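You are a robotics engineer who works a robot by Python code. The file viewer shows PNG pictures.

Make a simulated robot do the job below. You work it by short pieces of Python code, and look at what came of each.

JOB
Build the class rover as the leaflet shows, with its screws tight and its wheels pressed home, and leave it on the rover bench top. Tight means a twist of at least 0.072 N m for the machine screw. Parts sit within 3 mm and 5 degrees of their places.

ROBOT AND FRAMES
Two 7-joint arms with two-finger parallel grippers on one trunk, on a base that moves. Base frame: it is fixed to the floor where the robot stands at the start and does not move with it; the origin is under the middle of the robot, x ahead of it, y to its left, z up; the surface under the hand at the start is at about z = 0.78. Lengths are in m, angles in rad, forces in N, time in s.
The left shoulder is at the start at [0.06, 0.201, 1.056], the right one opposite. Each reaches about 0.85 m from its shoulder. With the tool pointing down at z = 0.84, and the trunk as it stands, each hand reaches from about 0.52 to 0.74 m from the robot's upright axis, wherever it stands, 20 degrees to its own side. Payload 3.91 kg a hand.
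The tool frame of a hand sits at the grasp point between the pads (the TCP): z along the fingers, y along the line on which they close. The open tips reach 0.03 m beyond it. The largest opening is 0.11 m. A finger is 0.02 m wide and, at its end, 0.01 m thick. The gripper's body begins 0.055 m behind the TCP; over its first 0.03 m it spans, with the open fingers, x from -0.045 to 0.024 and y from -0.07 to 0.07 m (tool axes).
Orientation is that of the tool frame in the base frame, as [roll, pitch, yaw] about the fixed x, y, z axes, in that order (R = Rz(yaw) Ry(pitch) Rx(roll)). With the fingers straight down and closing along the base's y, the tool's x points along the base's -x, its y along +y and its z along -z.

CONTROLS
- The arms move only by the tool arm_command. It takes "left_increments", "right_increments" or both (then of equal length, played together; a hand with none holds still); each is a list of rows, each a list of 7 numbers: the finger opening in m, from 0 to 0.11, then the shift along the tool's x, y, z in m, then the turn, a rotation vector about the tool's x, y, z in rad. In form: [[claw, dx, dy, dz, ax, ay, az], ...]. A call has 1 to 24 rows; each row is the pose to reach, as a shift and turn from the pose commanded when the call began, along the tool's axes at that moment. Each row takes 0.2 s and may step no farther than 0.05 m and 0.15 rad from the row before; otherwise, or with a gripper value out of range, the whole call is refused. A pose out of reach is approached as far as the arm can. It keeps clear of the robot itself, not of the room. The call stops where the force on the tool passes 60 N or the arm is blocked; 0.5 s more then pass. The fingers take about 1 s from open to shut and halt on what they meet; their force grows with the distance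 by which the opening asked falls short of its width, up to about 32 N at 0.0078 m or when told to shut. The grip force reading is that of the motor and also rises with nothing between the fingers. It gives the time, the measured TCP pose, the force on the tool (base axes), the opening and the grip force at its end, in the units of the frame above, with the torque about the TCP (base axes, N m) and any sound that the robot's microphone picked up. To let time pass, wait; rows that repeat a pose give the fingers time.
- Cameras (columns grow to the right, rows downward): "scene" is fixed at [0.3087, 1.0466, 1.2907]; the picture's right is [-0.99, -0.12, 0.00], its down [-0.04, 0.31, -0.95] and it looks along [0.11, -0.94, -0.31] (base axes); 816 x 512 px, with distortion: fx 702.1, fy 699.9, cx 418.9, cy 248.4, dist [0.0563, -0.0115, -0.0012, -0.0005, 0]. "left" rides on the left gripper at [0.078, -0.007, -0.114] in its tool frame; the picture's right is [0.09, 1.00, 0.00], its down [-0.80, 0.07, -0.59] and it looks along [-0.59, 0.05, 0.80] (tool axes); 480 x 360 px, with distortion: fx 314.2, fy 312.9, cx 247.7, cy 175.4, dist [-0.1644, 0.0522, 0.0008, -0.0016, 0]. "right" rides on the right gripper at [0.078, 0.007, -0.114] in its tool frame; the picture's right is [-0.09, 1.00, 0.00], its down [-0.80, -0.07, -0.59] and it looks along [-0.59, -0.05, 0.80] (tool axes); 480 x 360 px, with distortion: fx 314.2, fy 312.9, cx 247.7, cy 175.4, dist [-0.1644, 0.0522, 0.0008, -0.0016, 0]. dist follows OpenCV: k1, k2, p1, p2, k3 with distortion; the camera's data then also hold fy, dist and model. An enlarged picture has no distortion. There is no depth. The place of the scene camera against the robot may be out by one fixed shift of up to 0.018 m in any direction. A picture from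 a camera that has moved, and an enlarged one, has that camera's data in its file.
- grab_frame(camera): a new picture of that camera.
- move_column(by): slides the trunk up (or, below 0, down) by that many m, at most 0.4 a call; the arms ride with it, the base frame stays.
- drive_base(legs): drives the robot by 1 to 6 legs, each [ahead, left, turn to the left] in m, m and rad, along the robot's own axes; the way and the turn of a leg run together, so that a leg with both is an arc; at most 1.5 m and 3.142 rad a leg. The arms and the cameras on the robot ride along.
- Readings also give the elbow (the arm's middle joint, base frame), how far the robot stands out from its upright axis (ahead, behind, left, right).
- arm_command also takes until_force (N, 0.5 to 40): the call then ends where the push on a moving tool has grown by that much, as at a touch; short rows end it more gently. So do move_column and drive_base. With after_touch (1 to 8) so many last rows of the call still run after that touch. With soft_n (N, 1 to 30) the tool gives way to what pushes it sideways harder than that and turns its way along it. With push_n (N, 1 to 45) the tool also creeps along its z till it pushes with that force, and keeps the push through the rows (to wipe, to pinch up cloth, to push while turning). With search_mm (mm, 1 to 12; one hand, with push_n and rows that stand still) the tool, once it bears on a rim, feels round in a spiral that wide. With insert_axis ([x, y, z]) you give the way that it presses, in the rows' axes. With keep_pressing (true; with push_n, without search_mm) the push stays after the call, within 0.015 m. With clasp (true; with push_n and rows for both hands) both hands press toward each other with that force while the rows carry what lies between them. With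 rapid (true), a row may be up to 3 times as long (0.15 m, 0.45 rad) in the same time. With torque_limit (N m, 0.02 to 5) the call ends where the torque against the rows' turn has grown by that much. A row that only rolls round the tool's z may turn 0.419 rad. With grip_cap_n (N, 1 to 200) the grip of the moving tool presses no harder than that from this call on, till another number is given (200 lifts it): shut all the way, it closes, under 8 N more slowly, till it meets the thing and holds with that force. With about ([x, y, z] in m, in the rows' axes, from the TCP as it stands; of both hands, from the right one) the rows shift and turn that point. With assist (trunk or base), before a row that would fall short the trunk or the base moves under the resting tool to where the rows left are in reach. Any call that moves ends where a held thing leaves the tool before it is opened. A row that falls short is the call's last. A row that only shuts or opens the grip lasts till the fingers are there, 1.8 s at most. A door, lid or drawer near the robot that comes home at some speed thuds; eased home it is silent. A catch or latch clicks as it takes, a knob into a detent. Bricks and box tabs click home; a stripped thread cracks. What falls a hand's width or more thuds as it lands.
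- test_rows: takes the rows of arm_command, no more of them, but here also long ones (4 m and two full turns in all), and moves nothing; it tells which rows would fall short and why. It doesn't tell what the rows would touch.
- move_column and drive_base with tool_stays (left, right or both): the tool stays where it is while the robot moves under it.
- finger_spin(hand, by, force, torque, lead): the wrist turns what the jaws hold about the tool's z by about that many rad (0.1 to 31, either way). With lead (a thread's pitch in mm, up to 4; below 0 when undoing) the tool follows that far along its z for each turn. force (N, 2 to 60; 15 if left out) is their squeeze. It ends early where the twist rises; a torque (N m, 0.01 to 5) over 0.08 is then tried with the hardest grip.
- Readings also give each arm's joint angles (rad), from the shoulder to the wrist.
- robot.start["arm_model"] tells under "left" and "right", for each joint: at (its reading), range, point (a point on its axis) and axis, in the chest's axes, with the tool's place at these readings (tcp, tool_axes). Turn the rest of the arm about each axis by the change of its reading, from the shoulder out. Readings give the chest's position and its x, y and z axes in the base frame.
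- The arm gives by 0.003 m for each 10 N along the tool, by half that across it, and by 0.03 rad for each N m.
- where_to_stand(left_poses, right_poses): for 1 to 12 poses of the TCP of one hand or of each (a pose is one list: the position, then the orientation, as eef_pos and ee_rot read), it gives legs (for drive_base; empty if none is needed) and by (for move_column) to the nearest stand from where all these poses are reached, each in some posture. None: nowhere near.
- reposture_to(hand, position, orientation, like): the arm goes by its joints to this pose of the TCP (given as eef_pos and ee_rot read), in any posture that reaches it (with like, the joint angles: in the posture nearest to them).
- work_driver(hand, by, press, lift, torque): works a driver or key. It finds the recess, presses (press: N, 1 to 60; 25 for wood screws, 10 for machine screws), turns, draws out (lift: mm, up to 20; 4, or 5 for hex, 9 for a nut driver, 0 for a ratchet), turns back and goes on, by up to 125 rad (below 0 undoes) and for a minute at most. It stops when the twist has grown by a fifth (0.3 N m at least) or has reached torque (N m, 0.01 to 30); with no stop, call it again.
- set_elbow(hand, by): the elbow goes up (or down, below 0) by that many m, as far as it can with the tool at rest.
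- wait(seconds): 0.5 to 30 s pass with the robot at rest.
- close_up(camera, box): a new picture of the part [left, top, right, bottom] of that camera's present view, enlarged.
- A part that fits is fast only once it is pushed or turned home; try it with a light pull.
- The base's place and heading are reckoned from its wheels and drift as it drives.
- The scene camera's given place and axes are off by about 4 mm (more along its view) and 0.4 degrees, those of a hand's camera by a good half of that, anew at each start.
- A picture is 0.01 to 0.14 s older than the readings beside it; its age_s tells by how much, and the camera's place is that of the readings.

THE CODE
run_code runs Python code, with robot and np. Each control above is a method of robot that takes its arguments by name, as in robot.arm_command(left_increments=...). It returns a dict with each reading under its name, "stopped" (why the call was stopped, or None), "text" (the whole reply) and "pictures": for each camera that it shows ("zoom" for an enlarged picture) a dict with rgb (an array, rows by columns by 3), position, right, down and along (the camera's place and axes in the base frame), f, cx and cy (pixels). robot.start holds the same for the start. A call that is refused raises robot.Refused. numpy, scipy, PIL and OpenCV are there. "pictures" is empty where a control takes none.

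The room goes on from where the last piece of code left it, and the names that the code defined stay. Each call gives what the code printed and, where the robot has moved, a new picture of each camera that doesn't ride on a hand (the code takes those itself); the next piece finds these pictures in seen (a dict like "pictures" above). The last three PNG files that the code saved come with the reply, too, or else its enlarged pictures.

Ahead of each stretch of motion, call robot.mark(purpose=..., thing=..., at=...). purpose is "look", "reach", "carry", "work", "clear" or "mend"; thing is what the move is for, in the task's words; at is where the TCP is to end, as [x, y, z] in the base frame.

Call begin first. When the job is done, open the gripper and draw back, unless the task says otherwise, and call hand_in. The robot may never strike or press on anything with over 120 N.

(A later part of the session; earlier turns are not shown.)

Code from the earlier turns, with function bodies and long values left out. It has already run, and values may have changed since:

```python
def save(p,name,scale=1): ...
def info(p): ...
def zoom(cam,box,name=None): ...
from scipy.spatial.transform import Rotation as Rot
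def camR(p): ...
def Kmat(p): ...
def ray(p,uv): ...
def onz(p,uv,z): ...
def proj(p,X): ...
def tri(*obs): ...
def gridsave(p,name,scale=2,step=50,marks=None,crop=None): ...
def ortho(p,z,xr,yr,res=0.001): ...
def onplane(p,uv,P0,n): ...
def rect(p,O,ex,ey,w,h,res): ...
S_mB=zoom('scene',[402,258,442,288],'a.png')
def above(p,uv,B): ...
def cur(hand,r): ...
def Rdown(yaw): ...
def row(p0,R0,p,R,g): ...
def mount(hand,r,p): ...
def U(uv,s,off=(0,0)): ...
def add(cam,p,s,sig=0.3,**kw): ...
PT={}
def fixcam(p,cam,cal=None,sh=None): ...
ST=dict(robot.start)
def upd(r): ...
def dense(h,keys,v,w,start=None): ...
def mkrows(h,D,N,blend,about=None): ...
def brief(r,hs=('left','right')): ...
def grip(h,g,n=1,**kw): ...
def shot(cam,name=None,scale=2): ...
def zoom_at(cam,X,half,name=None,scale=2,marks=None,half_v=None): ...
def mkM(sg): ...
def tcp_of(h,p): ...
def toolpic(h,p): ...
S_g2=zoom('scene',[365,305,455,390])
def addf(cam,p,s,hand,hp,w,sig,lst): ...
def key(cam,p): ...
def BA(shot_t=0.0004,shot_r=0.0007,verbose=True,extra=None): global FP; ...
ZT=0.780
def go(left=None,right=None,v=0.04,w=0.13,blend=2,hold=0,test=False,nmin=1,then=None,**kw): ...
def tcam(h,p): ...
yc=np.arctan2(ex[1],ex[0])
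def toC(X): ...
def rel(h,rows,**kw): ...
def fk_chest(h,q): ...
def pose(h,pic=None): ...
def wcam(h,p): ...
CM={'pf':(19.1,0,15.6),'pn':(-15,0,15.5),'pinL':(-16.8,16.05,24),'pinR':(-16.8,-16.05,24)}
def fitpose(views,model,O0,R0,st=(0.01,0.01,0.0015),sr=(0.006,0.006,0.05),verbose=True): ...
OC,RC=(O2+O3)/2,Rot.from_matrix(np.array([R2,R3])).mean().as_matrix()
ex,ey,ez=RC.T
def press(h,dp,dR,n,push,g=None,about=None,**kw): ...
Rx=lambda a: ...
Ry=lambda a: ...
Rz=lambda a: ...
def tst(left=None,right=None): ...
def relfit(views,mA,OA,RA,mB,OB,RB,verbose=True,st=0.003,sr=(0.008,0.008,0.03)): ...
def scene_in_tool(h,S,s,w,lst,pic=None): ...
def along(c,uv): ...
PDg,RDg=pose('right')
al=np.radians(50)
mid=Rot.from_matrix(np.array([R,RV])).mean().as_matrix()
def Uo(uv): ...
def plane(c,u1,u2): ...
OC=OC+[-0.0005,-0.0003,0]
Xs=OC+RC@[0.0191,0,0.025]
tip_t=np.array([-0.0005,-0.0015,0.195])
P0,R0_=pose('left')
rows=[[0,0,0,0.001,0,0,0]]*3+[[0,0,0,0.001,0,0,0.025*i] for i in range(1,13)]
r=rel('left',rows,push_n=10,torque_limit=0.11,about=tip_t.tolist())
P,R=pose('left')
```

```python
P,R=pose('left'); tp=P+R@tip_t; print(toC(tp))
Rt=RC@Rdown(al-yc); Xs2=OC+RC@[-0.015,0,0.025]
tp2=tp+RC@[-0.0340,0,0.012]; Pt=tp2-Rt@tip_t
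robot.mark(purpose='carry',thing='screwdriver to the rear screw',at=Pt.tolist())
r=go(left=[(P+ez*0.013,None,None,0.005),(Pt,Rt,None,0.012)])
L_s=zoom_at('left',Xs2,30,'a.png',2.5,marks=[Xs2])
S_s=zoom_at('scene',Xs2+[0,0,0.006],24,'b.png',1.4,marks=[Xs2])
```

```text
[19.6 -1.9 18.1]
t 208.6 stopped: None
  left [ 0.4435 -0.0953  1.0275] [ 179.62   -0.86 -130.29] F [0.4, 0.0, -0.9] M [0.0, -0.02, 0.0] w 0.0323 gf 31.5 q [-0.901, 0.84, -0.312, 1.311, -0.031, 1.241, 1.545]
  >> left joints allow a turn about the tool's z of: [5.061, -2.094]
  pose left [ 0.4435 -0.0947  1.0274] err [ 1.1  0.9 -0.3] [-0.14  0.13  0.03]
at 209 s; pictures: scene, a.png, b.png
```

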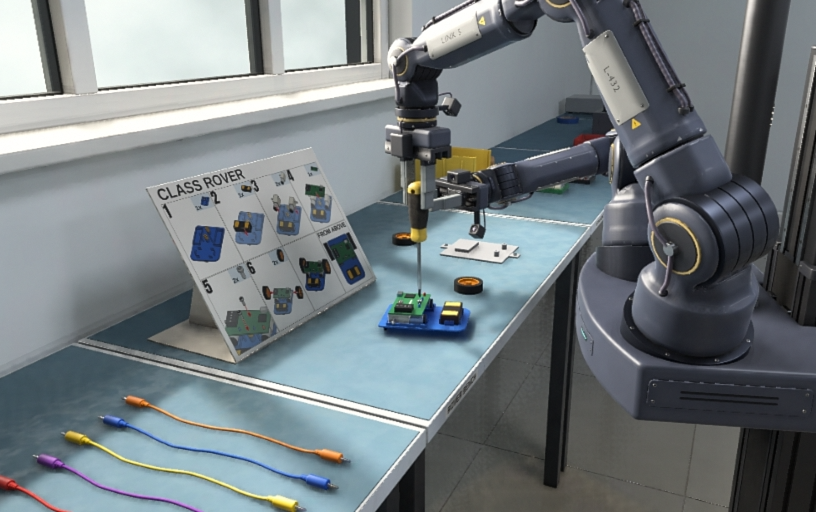

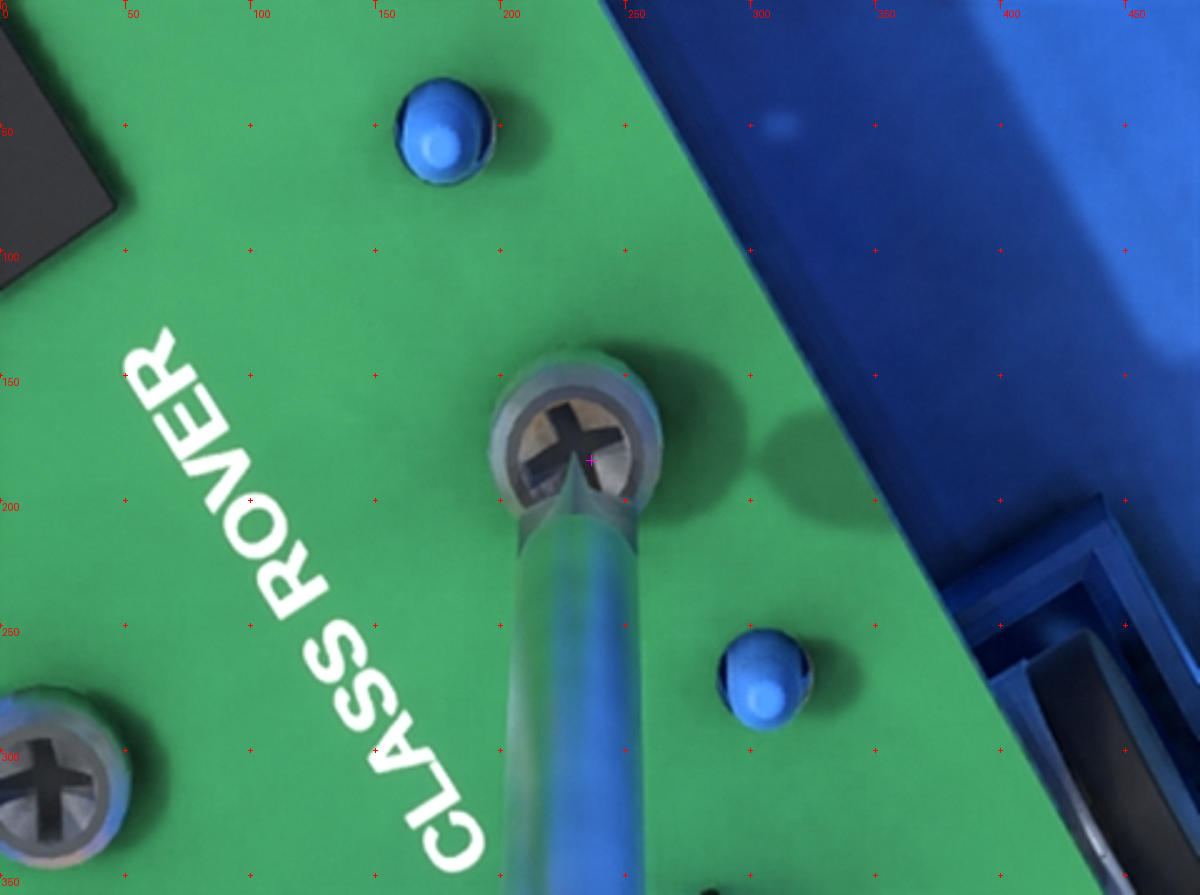

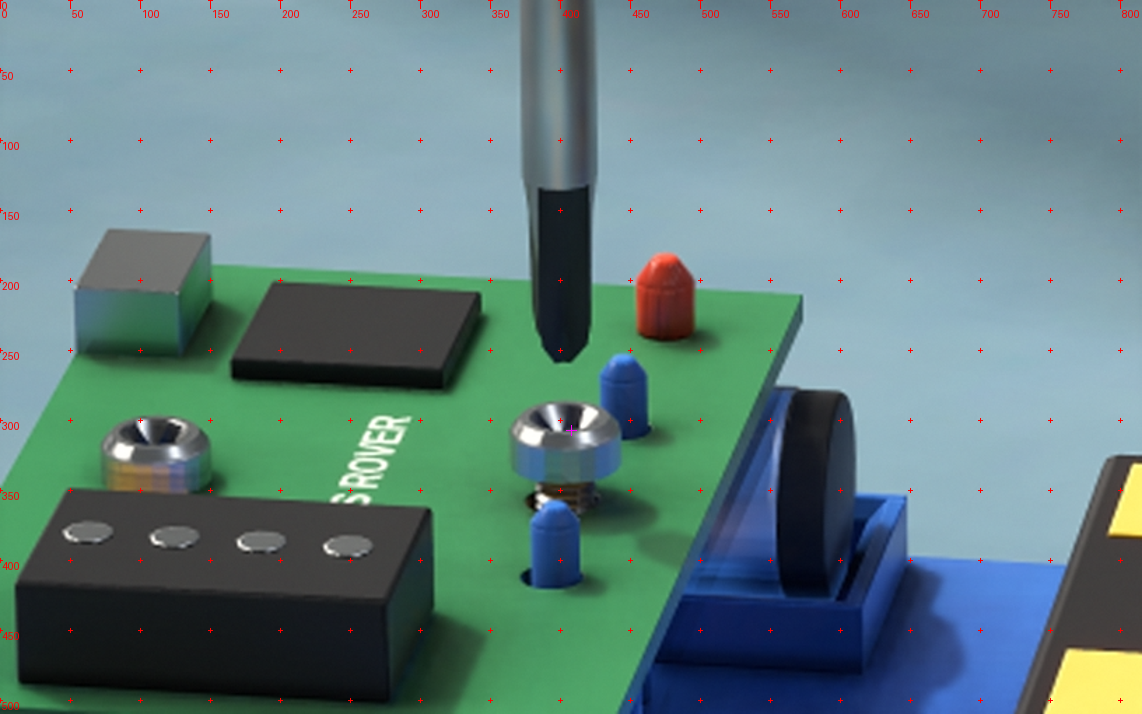

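```python
W=wcam('left',L_s); Sw=fixcam(S_s,'scene'); P,R=pose('left')
Xa,e=tri((Sw,U((565.5,417),1.4)),(W,U((575,455),2.5))); Xb,e2=tri((Sw,U((559.5,178),1.4)),(W,U((578,571),2.5)))
d=R.T@(Xa-Xb-R[:,2]*0.0156); print(d*1000,e,e2)
assert np.hypot(d[0],d[1])<0.0014 and 0.003<d[2]<0.01
robot.mark(purpose='work',thing='rear screw',at=(P-ez*0.012).tolist())
r=upd(robot.work_driver(hand='left',by=30,press=10,lift=4,torque=0.12)); brief(r,('left',))
S_s=zoom_at('scene',Xs2+[0,0,0.006],24,'b.png',1.4,marks=[Xs2])
L_s=zoom_at('left',Xs2,55,'a.png',2,marks=[Xs2])
```

```text
[ 0.308  -0.1877  5.3719] [0.4, 0.4] [0.6, 0.6]
t 269.8 stopped: None
  left [ 0.443  -0.0953  1.0228] [179.79   0.57 -14.84] F [0.5, 0.6, -0.7] M [-0.02, 0.01, 0.0] w 0.0323 gf 31.6 q [-0.374, 0.906, 0.611, 1.323, -0.702, 1.389, -2.288]
  >> turned: 17.436
at 270 s; pictures: scene, b.png, a.png
```

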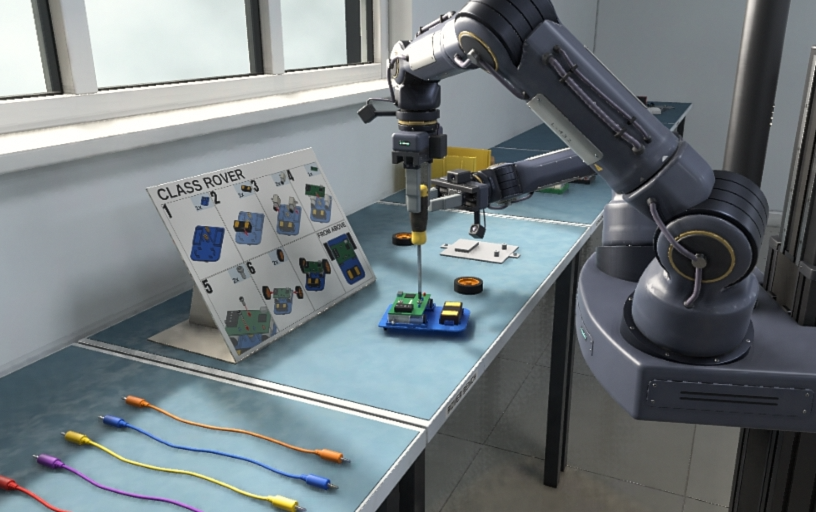

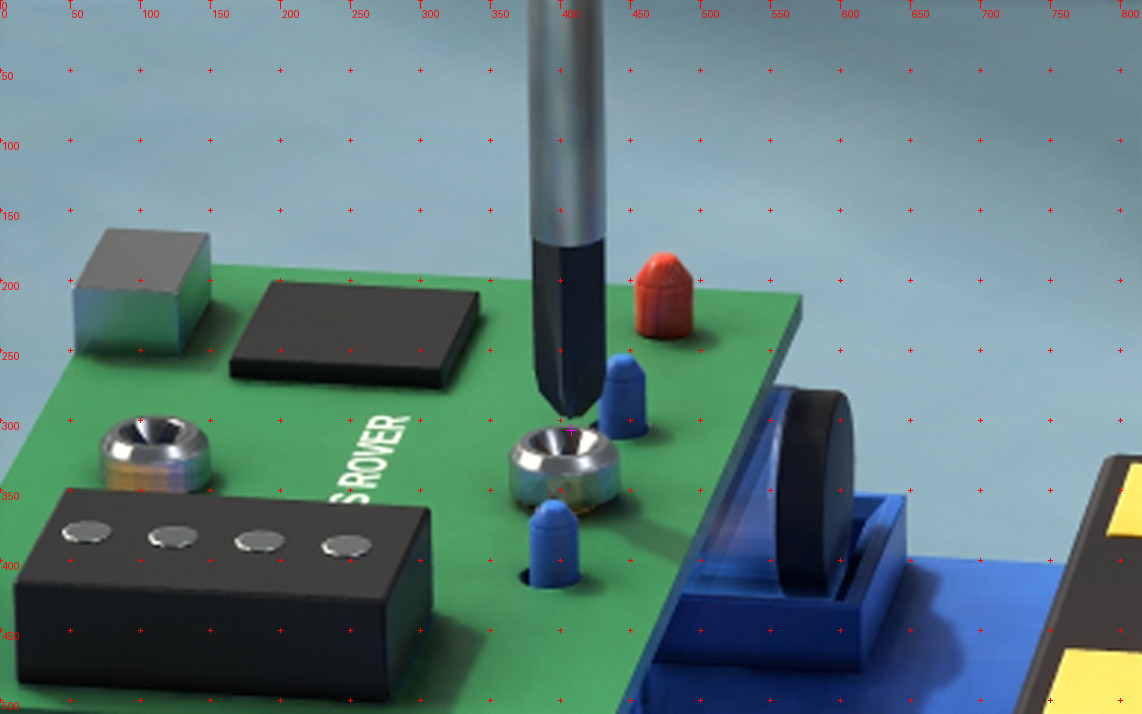

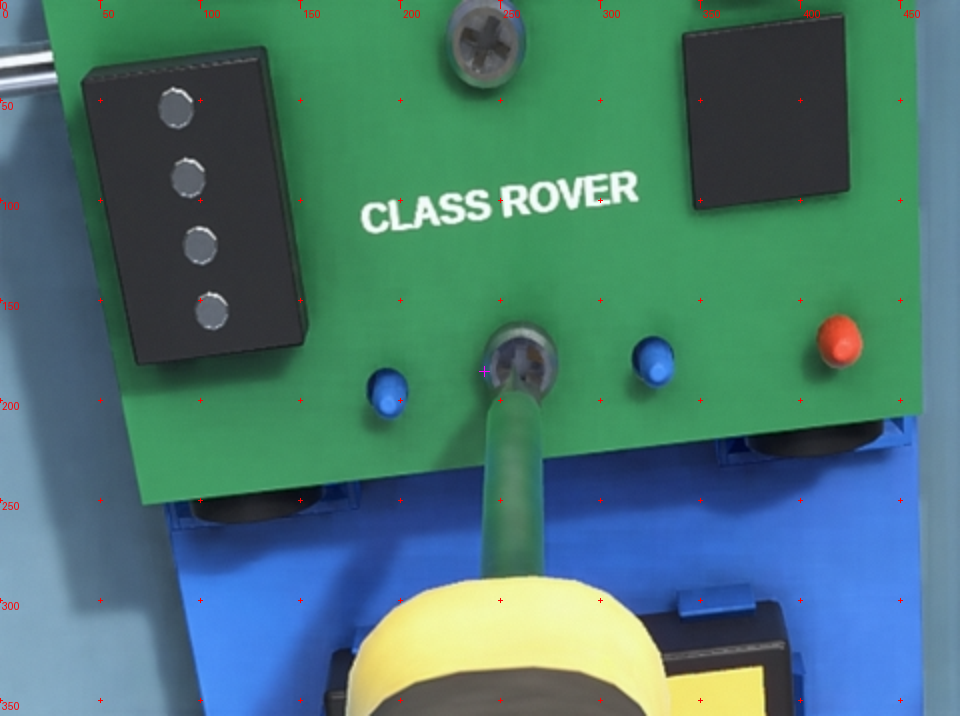

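```python
r=upd(robot.work_driver(hand='left',by=12,press=10,lift=4,torque=0.12)); brief(r,('left',))
S_s=zoom_at('scene',Xs2+[0,0,0.006],24,'b.png',1.4,marks=[Xs2])
L_s=zoom_at('left',Xs2,55,'a.png',2,marks=[Xs2])
```

```text
t 292.7 stopped: the twist has grown
  left [ 0.4412 -0.0965  1.0153] [-179.79    0.23   51.85] F [0.4, 0.1, -0.4] M [0.0, -0.03, -0.02] w 0.0324 gf 32.0 q [-0.499, 0.859, 0.379, 1.339, -0.545, 1.299, -1.213]
  >> turned: 8.36 | stopped: the twist has grown
at 293 s; pictures: scene, b.png, a.png
```

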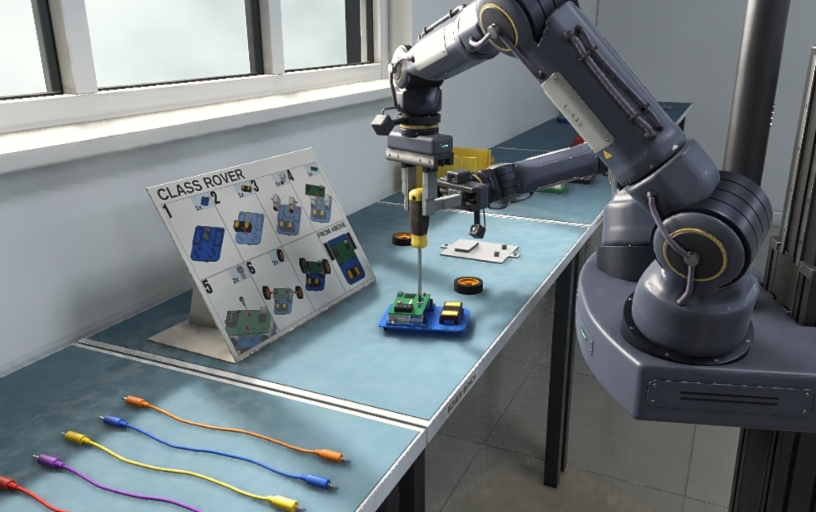

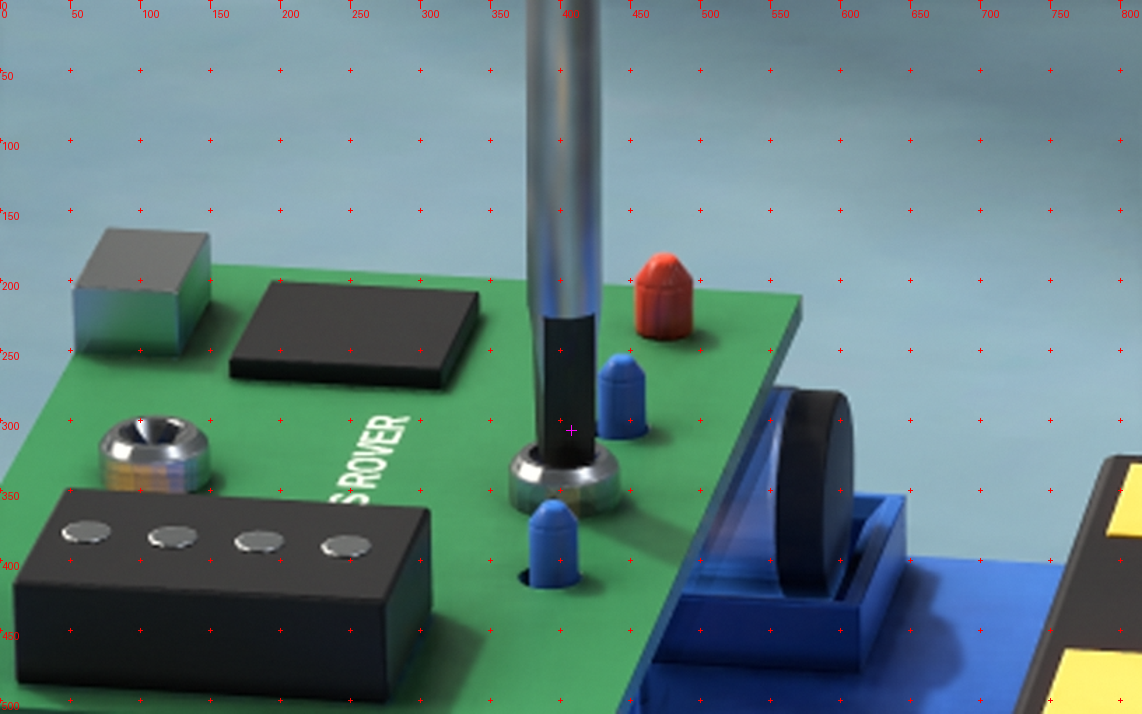

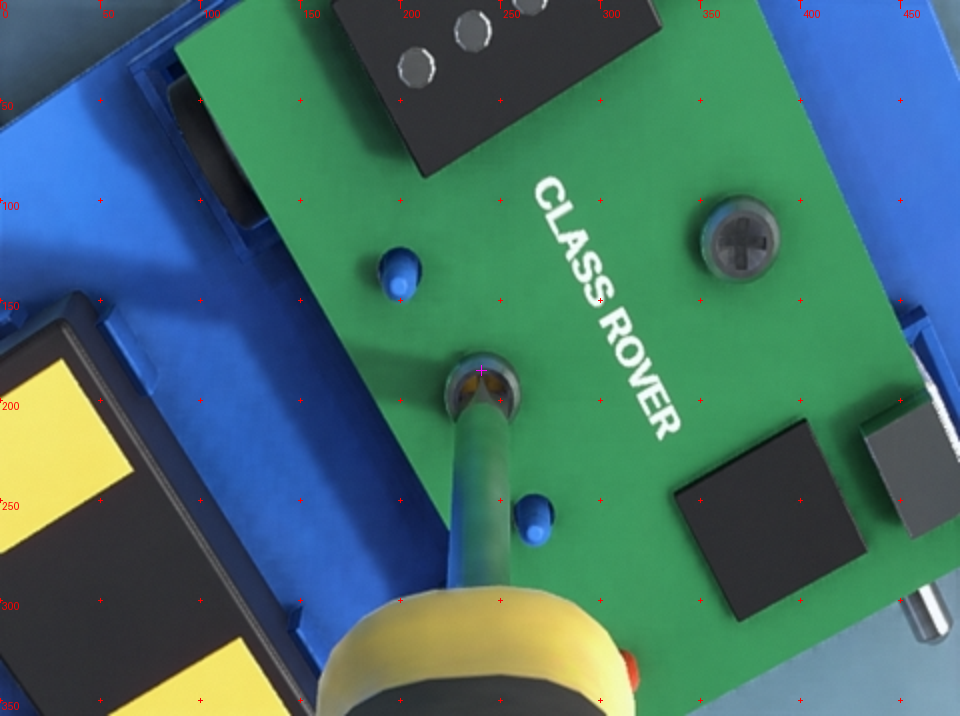

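```python
P0,R0_=pose('left')
r=rel('left',rows,push_n=10,torque_limit=0.11,about=tip_t.tolist())
P,R=pose('left'); print(Rot.from_matrix(R0_.T@R).as_rotvec(),(P-P0)*1000)
S_s=zoom_at('scene',Xs2+[0,0,0.006],24,'b.png',1.4,marks=[Xs2]); print(pose('right'))
```

```text
t 295.2 stopped: stopped in row 10 (left hand): the torque grew by the amount asked; the commanded pose is now the measured one
  left [ 0.4411 -0.0963  1.0153] [-179.85    0.23   43.54] F [0.7, -0.4, -0.3] M [-0.02, -0.09, 0.0] w 0.0324 gf 31.8 q [-0.482, 0.862, 0.408, 1.342, -0.567, 1.304, -1.346]
  >> left joints allow a turn about the tool's z of: [1.92, -5.236] | stopped in row 10 (left hand): the torque grew by the amount asked; the commanded pose is now the measured one
[-0.0011  0.0004  0.1455] [-0.0359  0.5547  0.2629]
(array([ 0.4391, -0.2355,  0.9731]), array([[-0.003 , -0.7686,  0.6397],
       [-0.0047,  0.6397,  0.7686],
       [-1.    , -0.0007, -0.0055]]))
at 295 s; pictures: scene, b.png
```

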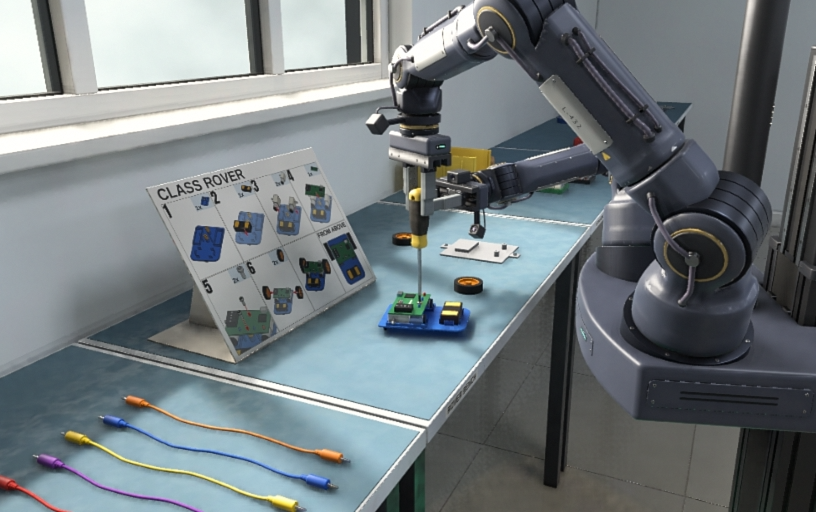

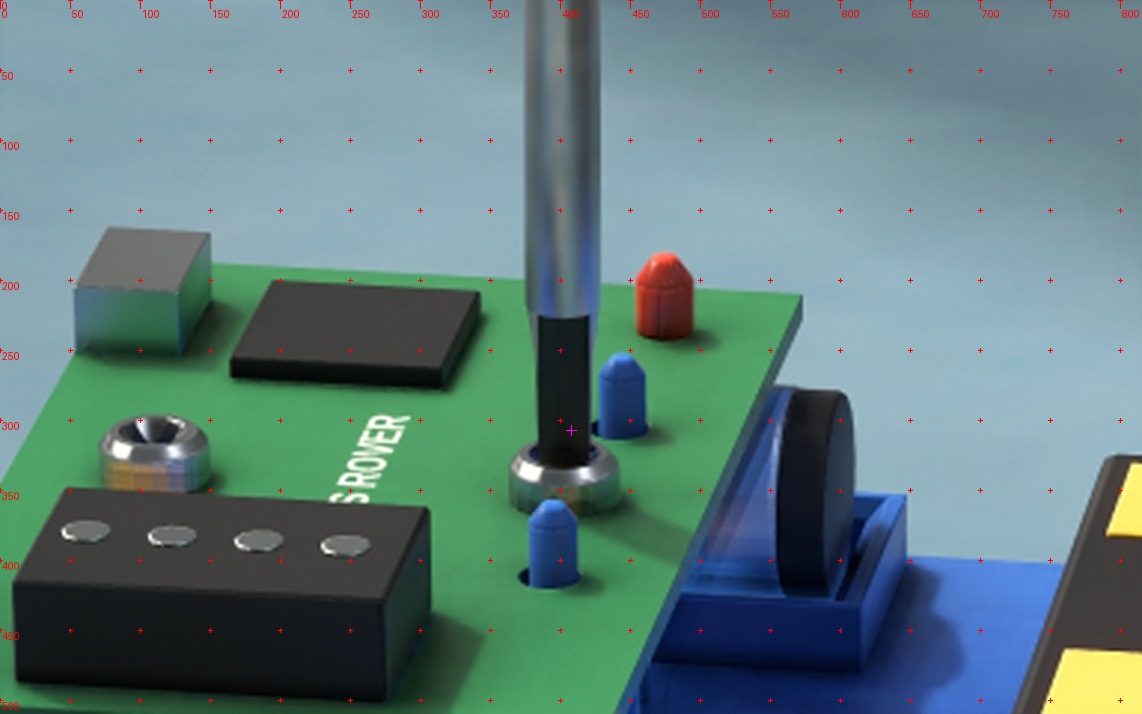

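```python
Pr,Rr=pose('right'); P,R=pose('left'); ax=Pr+Rr[:,2]*0.020; Pt=ax-Rr[:,0]*0.0458; Rt=np.array([Rr[:,2],-Rr[:,1],Rr[:,0]]).T; print(np.linalg.det(Rt),np.degrees(Rot.from_matrix(R.T@Rt).as_rotvec()))
robot.mark(purpose='carry',thing='screwdriver, to pass it back to the right hand',at=Pt.tolist())
r=go(left=[(P+ez*0.02,None,None,0.007),(Pt+Rr[:,2]*0.055+[0,0,0.016],Rt,None,0.025),(Pt+Rr[:,2]*0.03+[0,0,0.003],None,None,0.015),(Pt,None,None,0.012)])
R_d3=zoom('right',[130,0,350,215]); gridsave(R_d3,'c.png',2.7)
S_d=zoom('scene',[390,135,460,285]); gridsave(S_d,'a.png',2,crop=(240,0,580,510))
```

```text
0.9999999999999997 [-0.1907 -0.054  -6.7104]
t 298.3 stopped: None
  left [ 0.4539 -0.2201  1.0187] [179.79   0.29  50.25] F [0.4, -0.8, -1.2] M [0.03, 0.03, 0.02] w 0.0324 gf 31.8 q [-0.717, 1.18, 0.37, 0.813, -0.55, 1.492, -1.22]
  >> left joints allow a turn about the tool's z of: [1.92, -4.538]
  pose left [ 0.453  -0.2199  1.0193] err [1.  0.  0.5] [-0.07 -0.11  0.03]
at 298 s; pictures: scene, c.png, a.png
```

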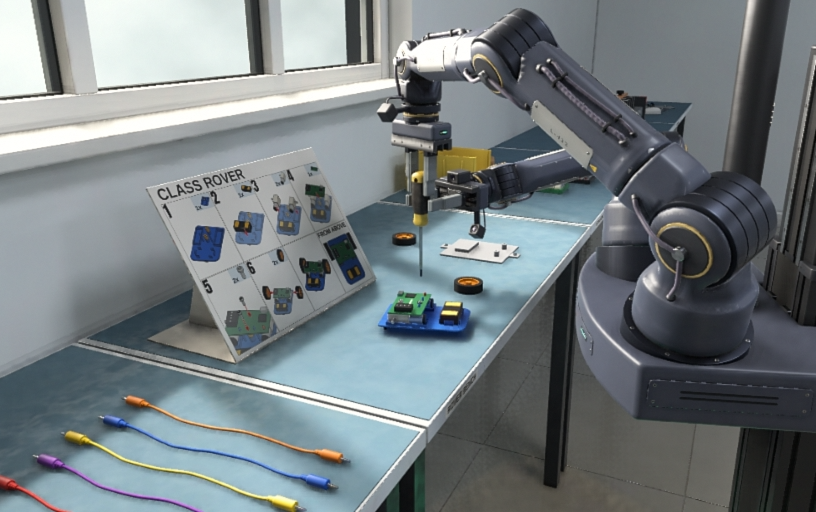

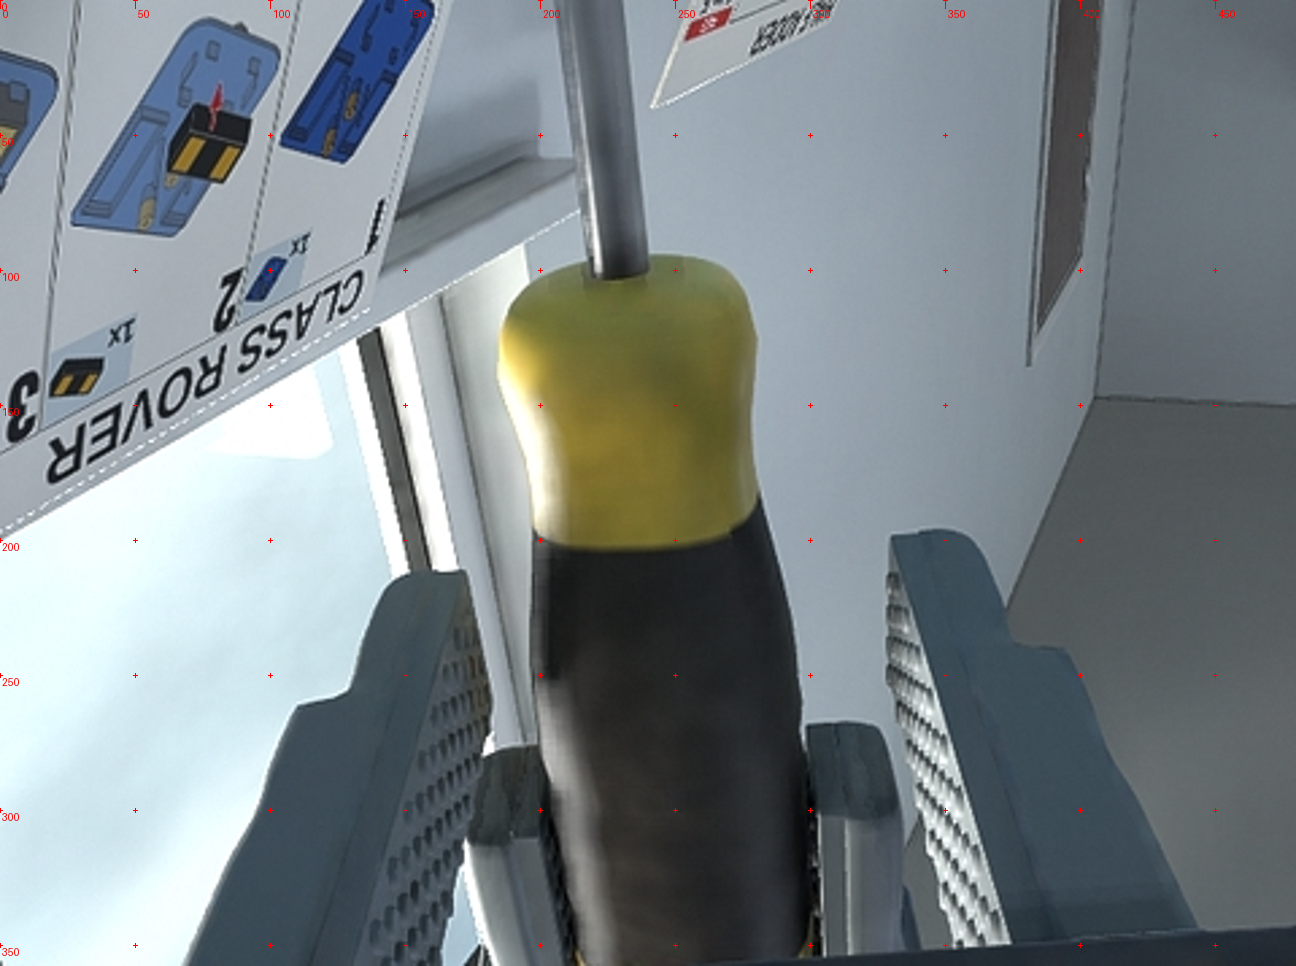

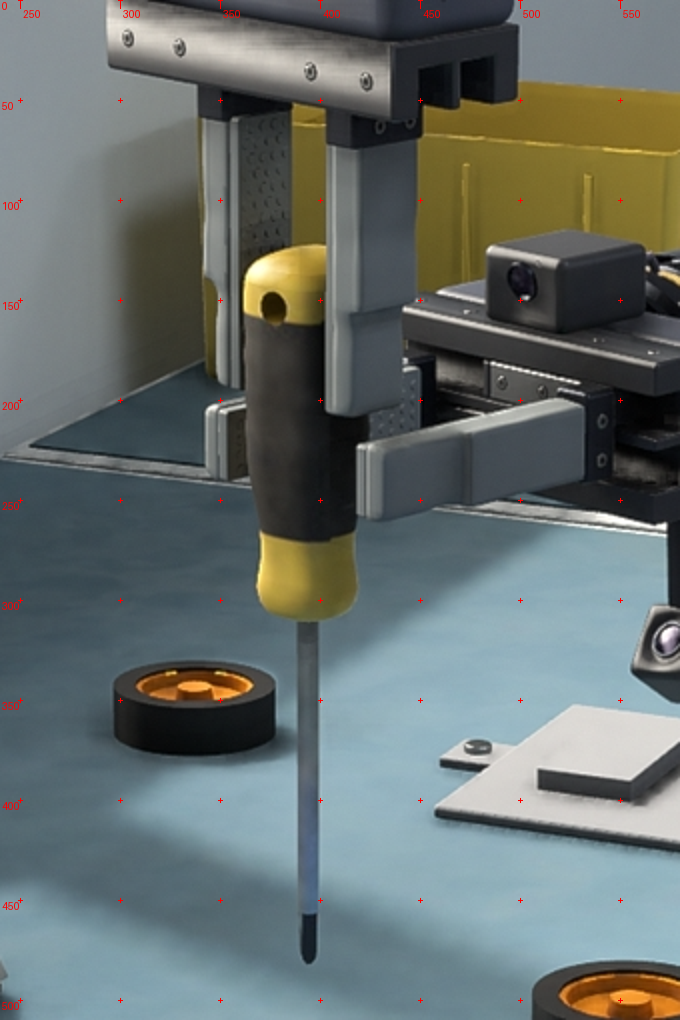

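```python
robot.mark(purpose='reach',thing='screwdriver',at=Pr.tolist())
r=rel('right',[[0.05,0,-0.002,0.001,0,0,0],[0.0,0,-0.002,0.001,0,0,0]]); brief(r,('left',))
assert 0.030<r['right_grip_width']<0.035 and r['right_finger_force']>28
robot.mark(purpose='clear',thing='screwdriver',at=(Pt+[0,0,0.07]).tolist())
r=grip('left',0.05); brief(r,('right',))
S_w1=zoom('scene',[448,270,490,298]); gridsave(S_w1,'a.png',1.4)
S_ax=zoom('scene',[374,305,418,340]); gridsave(S_ax,'b.png',1.4)
R_d3=zoom('right',[130,0,350,215]); gridsave(R_d3,'c.png',2.7)
```

```text
t 299.4 stopped: None
  right [ 0.4398 -0.2346  0.9727] [ 150.52   89.73 -159.28] F [0.0, 1.0, 0.0] M [-0.04, -0.02, 0.06] w 0.0325 gf 31.5 q [1.641, 1.306, 1.346, 2.107, 0.183, 0.414, -1.99]
  >> right joints allow a turn about the tool's z of: [5.934, -2.094]
t 299.4 stopped: None
  left [ 0.4536 -0.2196  1.0186] [179.79   0.29  50.25] F [-0.9, -0.4, -1.1] M [0.01, -0.01, 0.0] w 0.0324 gf 31.6 q [-0.717, 1.178, 0.37, 0.817, -0.55, 1.491, -1.218]
  >> right joints allow a turn about the tool's z of: [5.934, -2.094]
t 300.2 stopped: None
  left [ 0.4536 -0.2199  1.0188] [179.79   0.17  50.13] F [0.1, 0.8, -0.1] M [-0.01, -0.01, 0.0] w 0.0503 gf 0.1 q [-0.717, 1.18, 0.37, 0.813, -0.55, 1.494, -1.22]
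  >> left joints allow a turn about the tool's z of: [1.92, -4.538]
t 300.2 stopped: None
  right [ 0.4398 -0.2347  0.9725] [ 146.56   89.55 -163.01] F [-0.4, 0.7, -1.0] M [0.0, 0.0, -0.03] w 0.0325 gf 32.1 q [1.641, 1.306, 1.346, 2.107, 0.183, 0.414, -1.99]
  >> left joints allow a turn about the tool's z of: [1.92, -4.538]
at 300 s; pictures: scene, a.png, b.png, c.png
```

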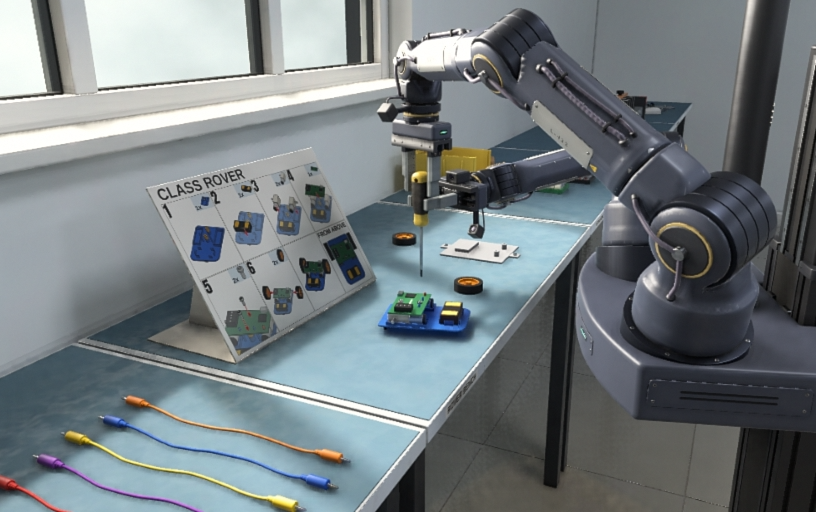

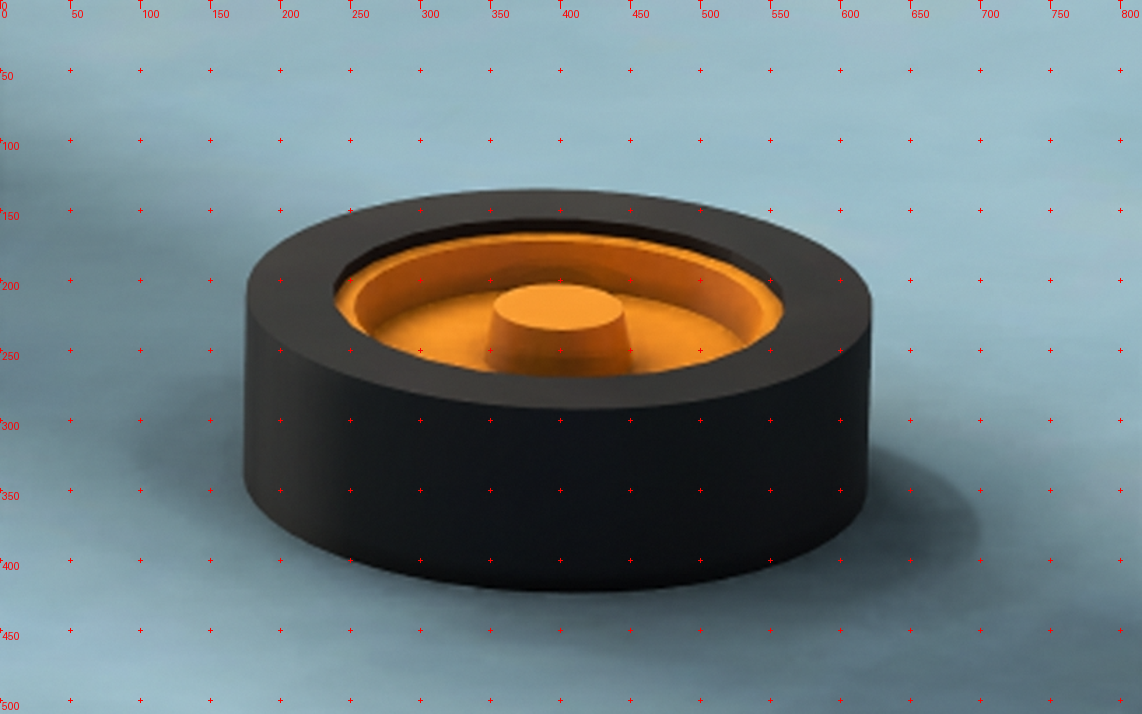

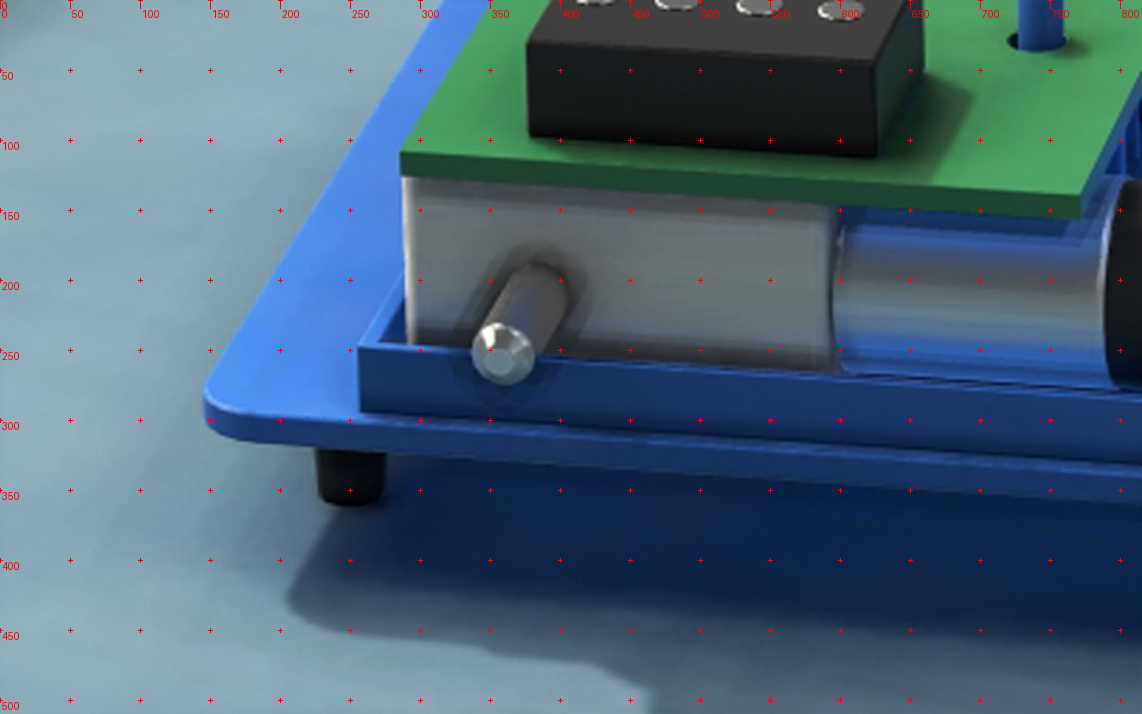

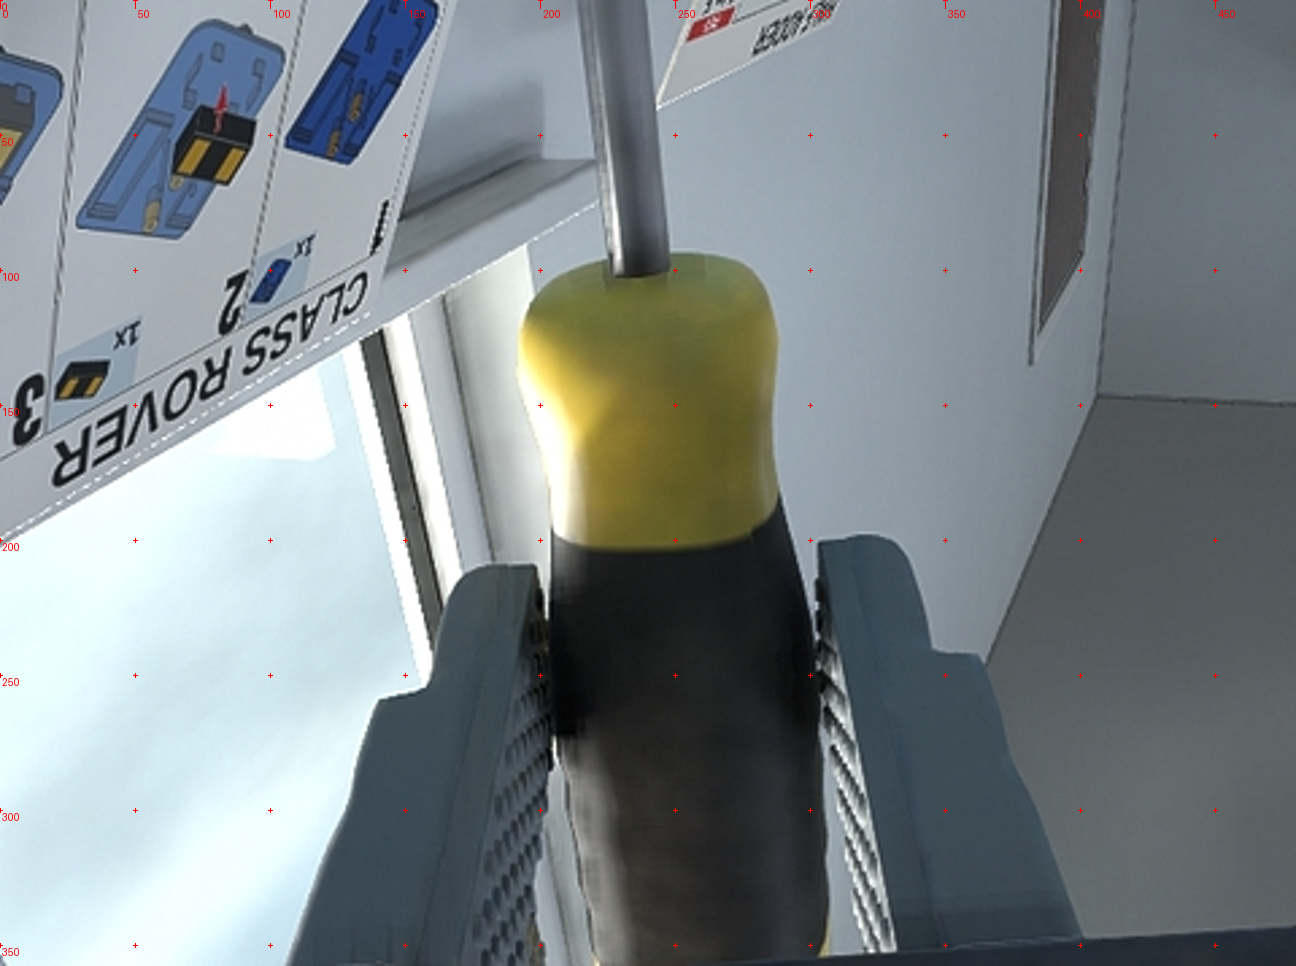

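```python
Sw=fixcam(S_w1,'scene'); w1=PT['w1']; print(w1,PT['w2'])
for zt_ in(0.7975,0.798):
    a=onz(Sw,U((246,292),1.4),zt_); b=onz(Sw,U((872,305),1.4),zt_); c=onz(Sw,U((559,409),1.4),zt_); d=onz(Sw,U((559,189),1.4),zt_); print(zt_,np.linalg.norm(a-b),np.linalg.norm(c-d),(a+b)/2,(c+d)/2)
print('tyre bottom',above(Sw,U((557,592),1.4),c), 'rim',np.linalg.norm(onz(Sw,U((334,293),1.4),zt_)-onz(Sw,U((784,303),1.4),zt_)),'hub',above(Sw,U((558,307),1.4),(c+d)/2))
Sa=fixcam(S_ax,'scene')
O3,R3=fitpose([(Sa,1.4,dict(kLfo=(358,347)),0.3)],CM,OC,RC,st=(0.003,0.0005,0.0005),sr=(1e-4,1e-4,1e-4))
def onCy(c,uv,y): return onplane(c,uv,O3+R3@[0,y,0],R3[:,1])
for nm,u,y in[('tip',(500,361),0.060),('base',(537,291),0.0453),('plate top',(360,411),0.0482),('plate bottom',(360,449),0.05),('board',(401,152),0.0478)]:
    X=onCy(Sa,U(u,1.4),y); print(nm,np.round((X-O3)@R3*1000,1),X)
print('foot',toC(onz(Sa,U((351,495),1.4),ZT)))
sc=np.linalg.norm(onCy(Sa,U((472,354),1.4),0.0585)-onCy(Sa,U((535,354),1.4),0.0585)); print('shaft dia',sc,'tip dia',sc*31/63)
for nm,c_,u,tp in[('battery',fixcam(S_g2,'scene'),U((417,737),1.5),None)]: pass
print('ZT by motor B',above(fixcam(S_mB,'scene'),(412,438),(PT['mB1']+PT['mB2'])/2))
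```

```text
[ 0.3657 -0.2806  0.7967] [ 0.5368 -0.5757  0.7969]
0.7975 0.05805076357558642 0.05813391423152479 [ 0.3657 -0.2807  0.7975] [ 0.3657 -0.2812  0.7975]
0.798 0.057992048157148944 0.05807511471039388 [ 0.3657 -0.2794  0.798 ] [ 0.3657 -0.2798  0.798 ]
tyre bottom [ 0.3639 -0.2508  0.7801] rim 0.04168934511863031 hub [ 0.3657 -0.2798  0.797 ]
shift [ 1.9 -0.4  1.5] turn [ 0. -0. -0.] res {'kLfo': 0.37}
tip [21.  60.   5.2] [ 0.4806 -0.0367  0.8087]
base [20.6 45.3  5.1] [ 0.4798 -0.0514  0.8086]
plate top [35.4 48.2 -5.4] [ 0.4946 -0.0491  0.7979]
plate bottom [35.1 50.  -8.1] [ 0.4943 -0.0473  0.7953]
board [31.4 47.8 18.2] [ 0.4908 -0.0492  0.8216]
foot [ 42.9  26.1 -21.8]
shaft dia 0.005328858517655829 tip dia 0.0026221367309100115
ZT by motor B [ 0.46   -0.295   0.7799]
at 300 s; pictures: none, as the robot has not moved
```

```python
print([PT[k] for k in('kLfo','kLno','kRfo','kRno','pf')],OC)
def Rpick(h): return Rz(h)@Ry(-np.pi/4)@Rdown(np.pi)
def Rmount(h): return Rz(h)@Ry(-np.pi/4)@Rdown(0)
W1=np.array([0.3657,-0.2803,ZT+0.0146]); W2=np.array([0.5368,-0.5757,ZT+0.0146])
Pl,Rl=pose('left'); Pr,Rr=pose('right')
RmL=Rmount(yc-np.pi/2); RmR=Rmount(yc+np.pi/2)
AX=OC+RC@[0.0208,0,0.0052]+[0,0,0.0045]
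PmL=AX+ey*(0.0525+0.0146)-RmL[:,2]*0.0215; PmR=AX-ey*(0.0525+0.0146)-RmR[:,2]*0.0215
Phold=OC+RC@[0.0019,0,0.0178]+[0,0,0.022]; Rhold=RC@Rdown(np.pi/2)
def slerp(A,B,t): return (Rot.from_matrix(A)*Rot.from_rotvec(Rot.from_matrix(A.T@B).as_rotvec()*t)).as_matrix()
for hd in(-20,-35,-50):
    Rp=Rpick(np.radians(hd)); Pp=W1-Rp[:,2]*0.0215
    Lk=[(Pl+[0,0,0.07],Rl,.05),(Pl+[0,0,0.07],Rl,.05),(Pp+[0,0,0.08],Rp,.08),(Pp,Rp,.08),(Pp+[0,0,0.08],Rp,.06),(PmL+[0,0.05,0.08],RmL,.06),(PmL+[0,0.03,0.04],RmL,.06),(PmL,RmL,.06)]
    Rk=[(Pr,Rr,.03),([0.52,-0.41,0.955],mid,.03),(PDg+[0,0,0.07],RDg,.03),(PDg,RDg,.03),(PDg+[0,0,0.07],RDg,.05),([0.48,-0.39,0.92],Rdown(0.5),.07),(Phold+[0,0,0.05],Rhold,.07),(Phold,Rhold,.06)]
    print(hd,tst(Lk,Rk))
```

```text
[array([ 0.4937, -0.0494,  0.8017]), array([ 0.4228, -0.0474,  0.8029]), array([ 0.4906, -0.1455,  0.8022]), array([ 0.4198, -0.1438,  0.8031]), array([ 0.476 , -0.0975,  0.8178])] [ 0.4558 -0.0957  0.8024]
-20 every row is in reach
-35 every row is in reach
-50 every row is in reach
at 300 s; pictures: scene
```

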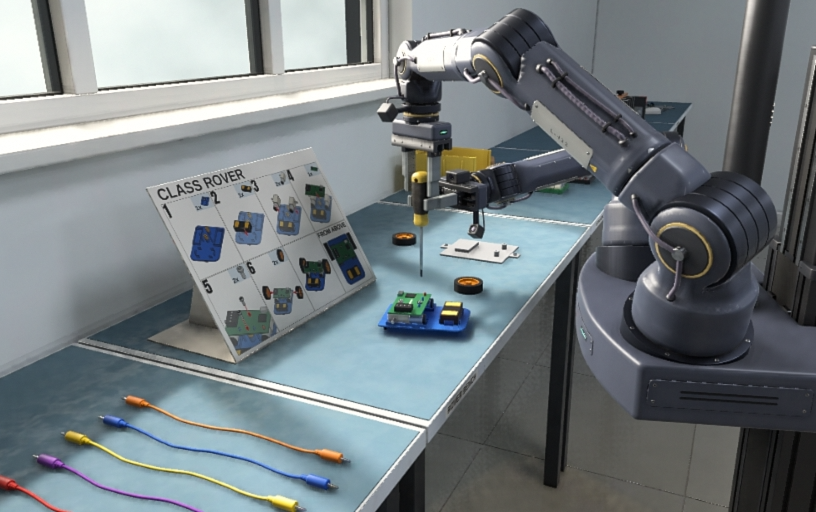

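```python
RpL=Rpick(np.radians(-50)); PpL=W1-RpL[:,2]*0.0215
robot.mark(purpose='carry',thing='screwdriver, back to its place',at=PDg.tolist())
r=go(left=[(Pl+[0,0,0.07],None,None,0.024),(Pl+[0,0,0.0704],None,None,0.0001),(PpL+[0,0,0.075],RpL,0.078),(PpL+[0,0,0.045],None,None,0.02)],
     right=[(Pr+[0,0,0.0003],None,None,0.0001),([0.52,-0.41,0.955],mid),(PDg+[-0.01,0,0.07],RDg),(PDg+[0,0,0.007],None,None,0.02)],w=0.14)
L_w=zoom('left',[140,0,360,190]); gridsave(L_w,'a.png',2.7)
S_w1=zoom('scene',[350,205,500,300]); gridsave(S_w1,'b.png',1.4); print(ST['left_elbow'])
```

```text
t 306.3 stopped: None
  left [ 0.3581 -0.2694  0.8547] [179.68 -44.98 -49.56] F [0.3, -0.2, -0.2] M [0.0, -0.01, 0.01] w 0.0782 gf 0.0 q [-0.834, 1.192, 0.208, 1.761, -2.313, 0.504, -0.965]
  right [ 0.6251 -0.4779  0.8226] [179.85   3.61 168.05] F [-0.5, 0.3, 0.0] M [0.02, -0.01, -0.01] w 0.0325 gf 31.6 q [0.431, 1.141, -0.065, 0.663, -0.262, 1.129, -0.166]
  >> left joints allow a turn about the tool's z of: [2.967, -5.061] | right joints allow a turn about the tool's z of: [3.316, -2.967]
  pose left [ 0.3572 -0.2689  0.8546] err [ 1.2 -0.3 -0.2] [-0.07  0.2   0.13]
  pose right [ 0.625  -0.4789  0.8235] err [ 1.4 -0.   2.8] [-0.03 -0.21 -0.15]
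[0.2707, 0.0248, 1.2556]
at 306 s; pictures: scene, a.png, b.png
```

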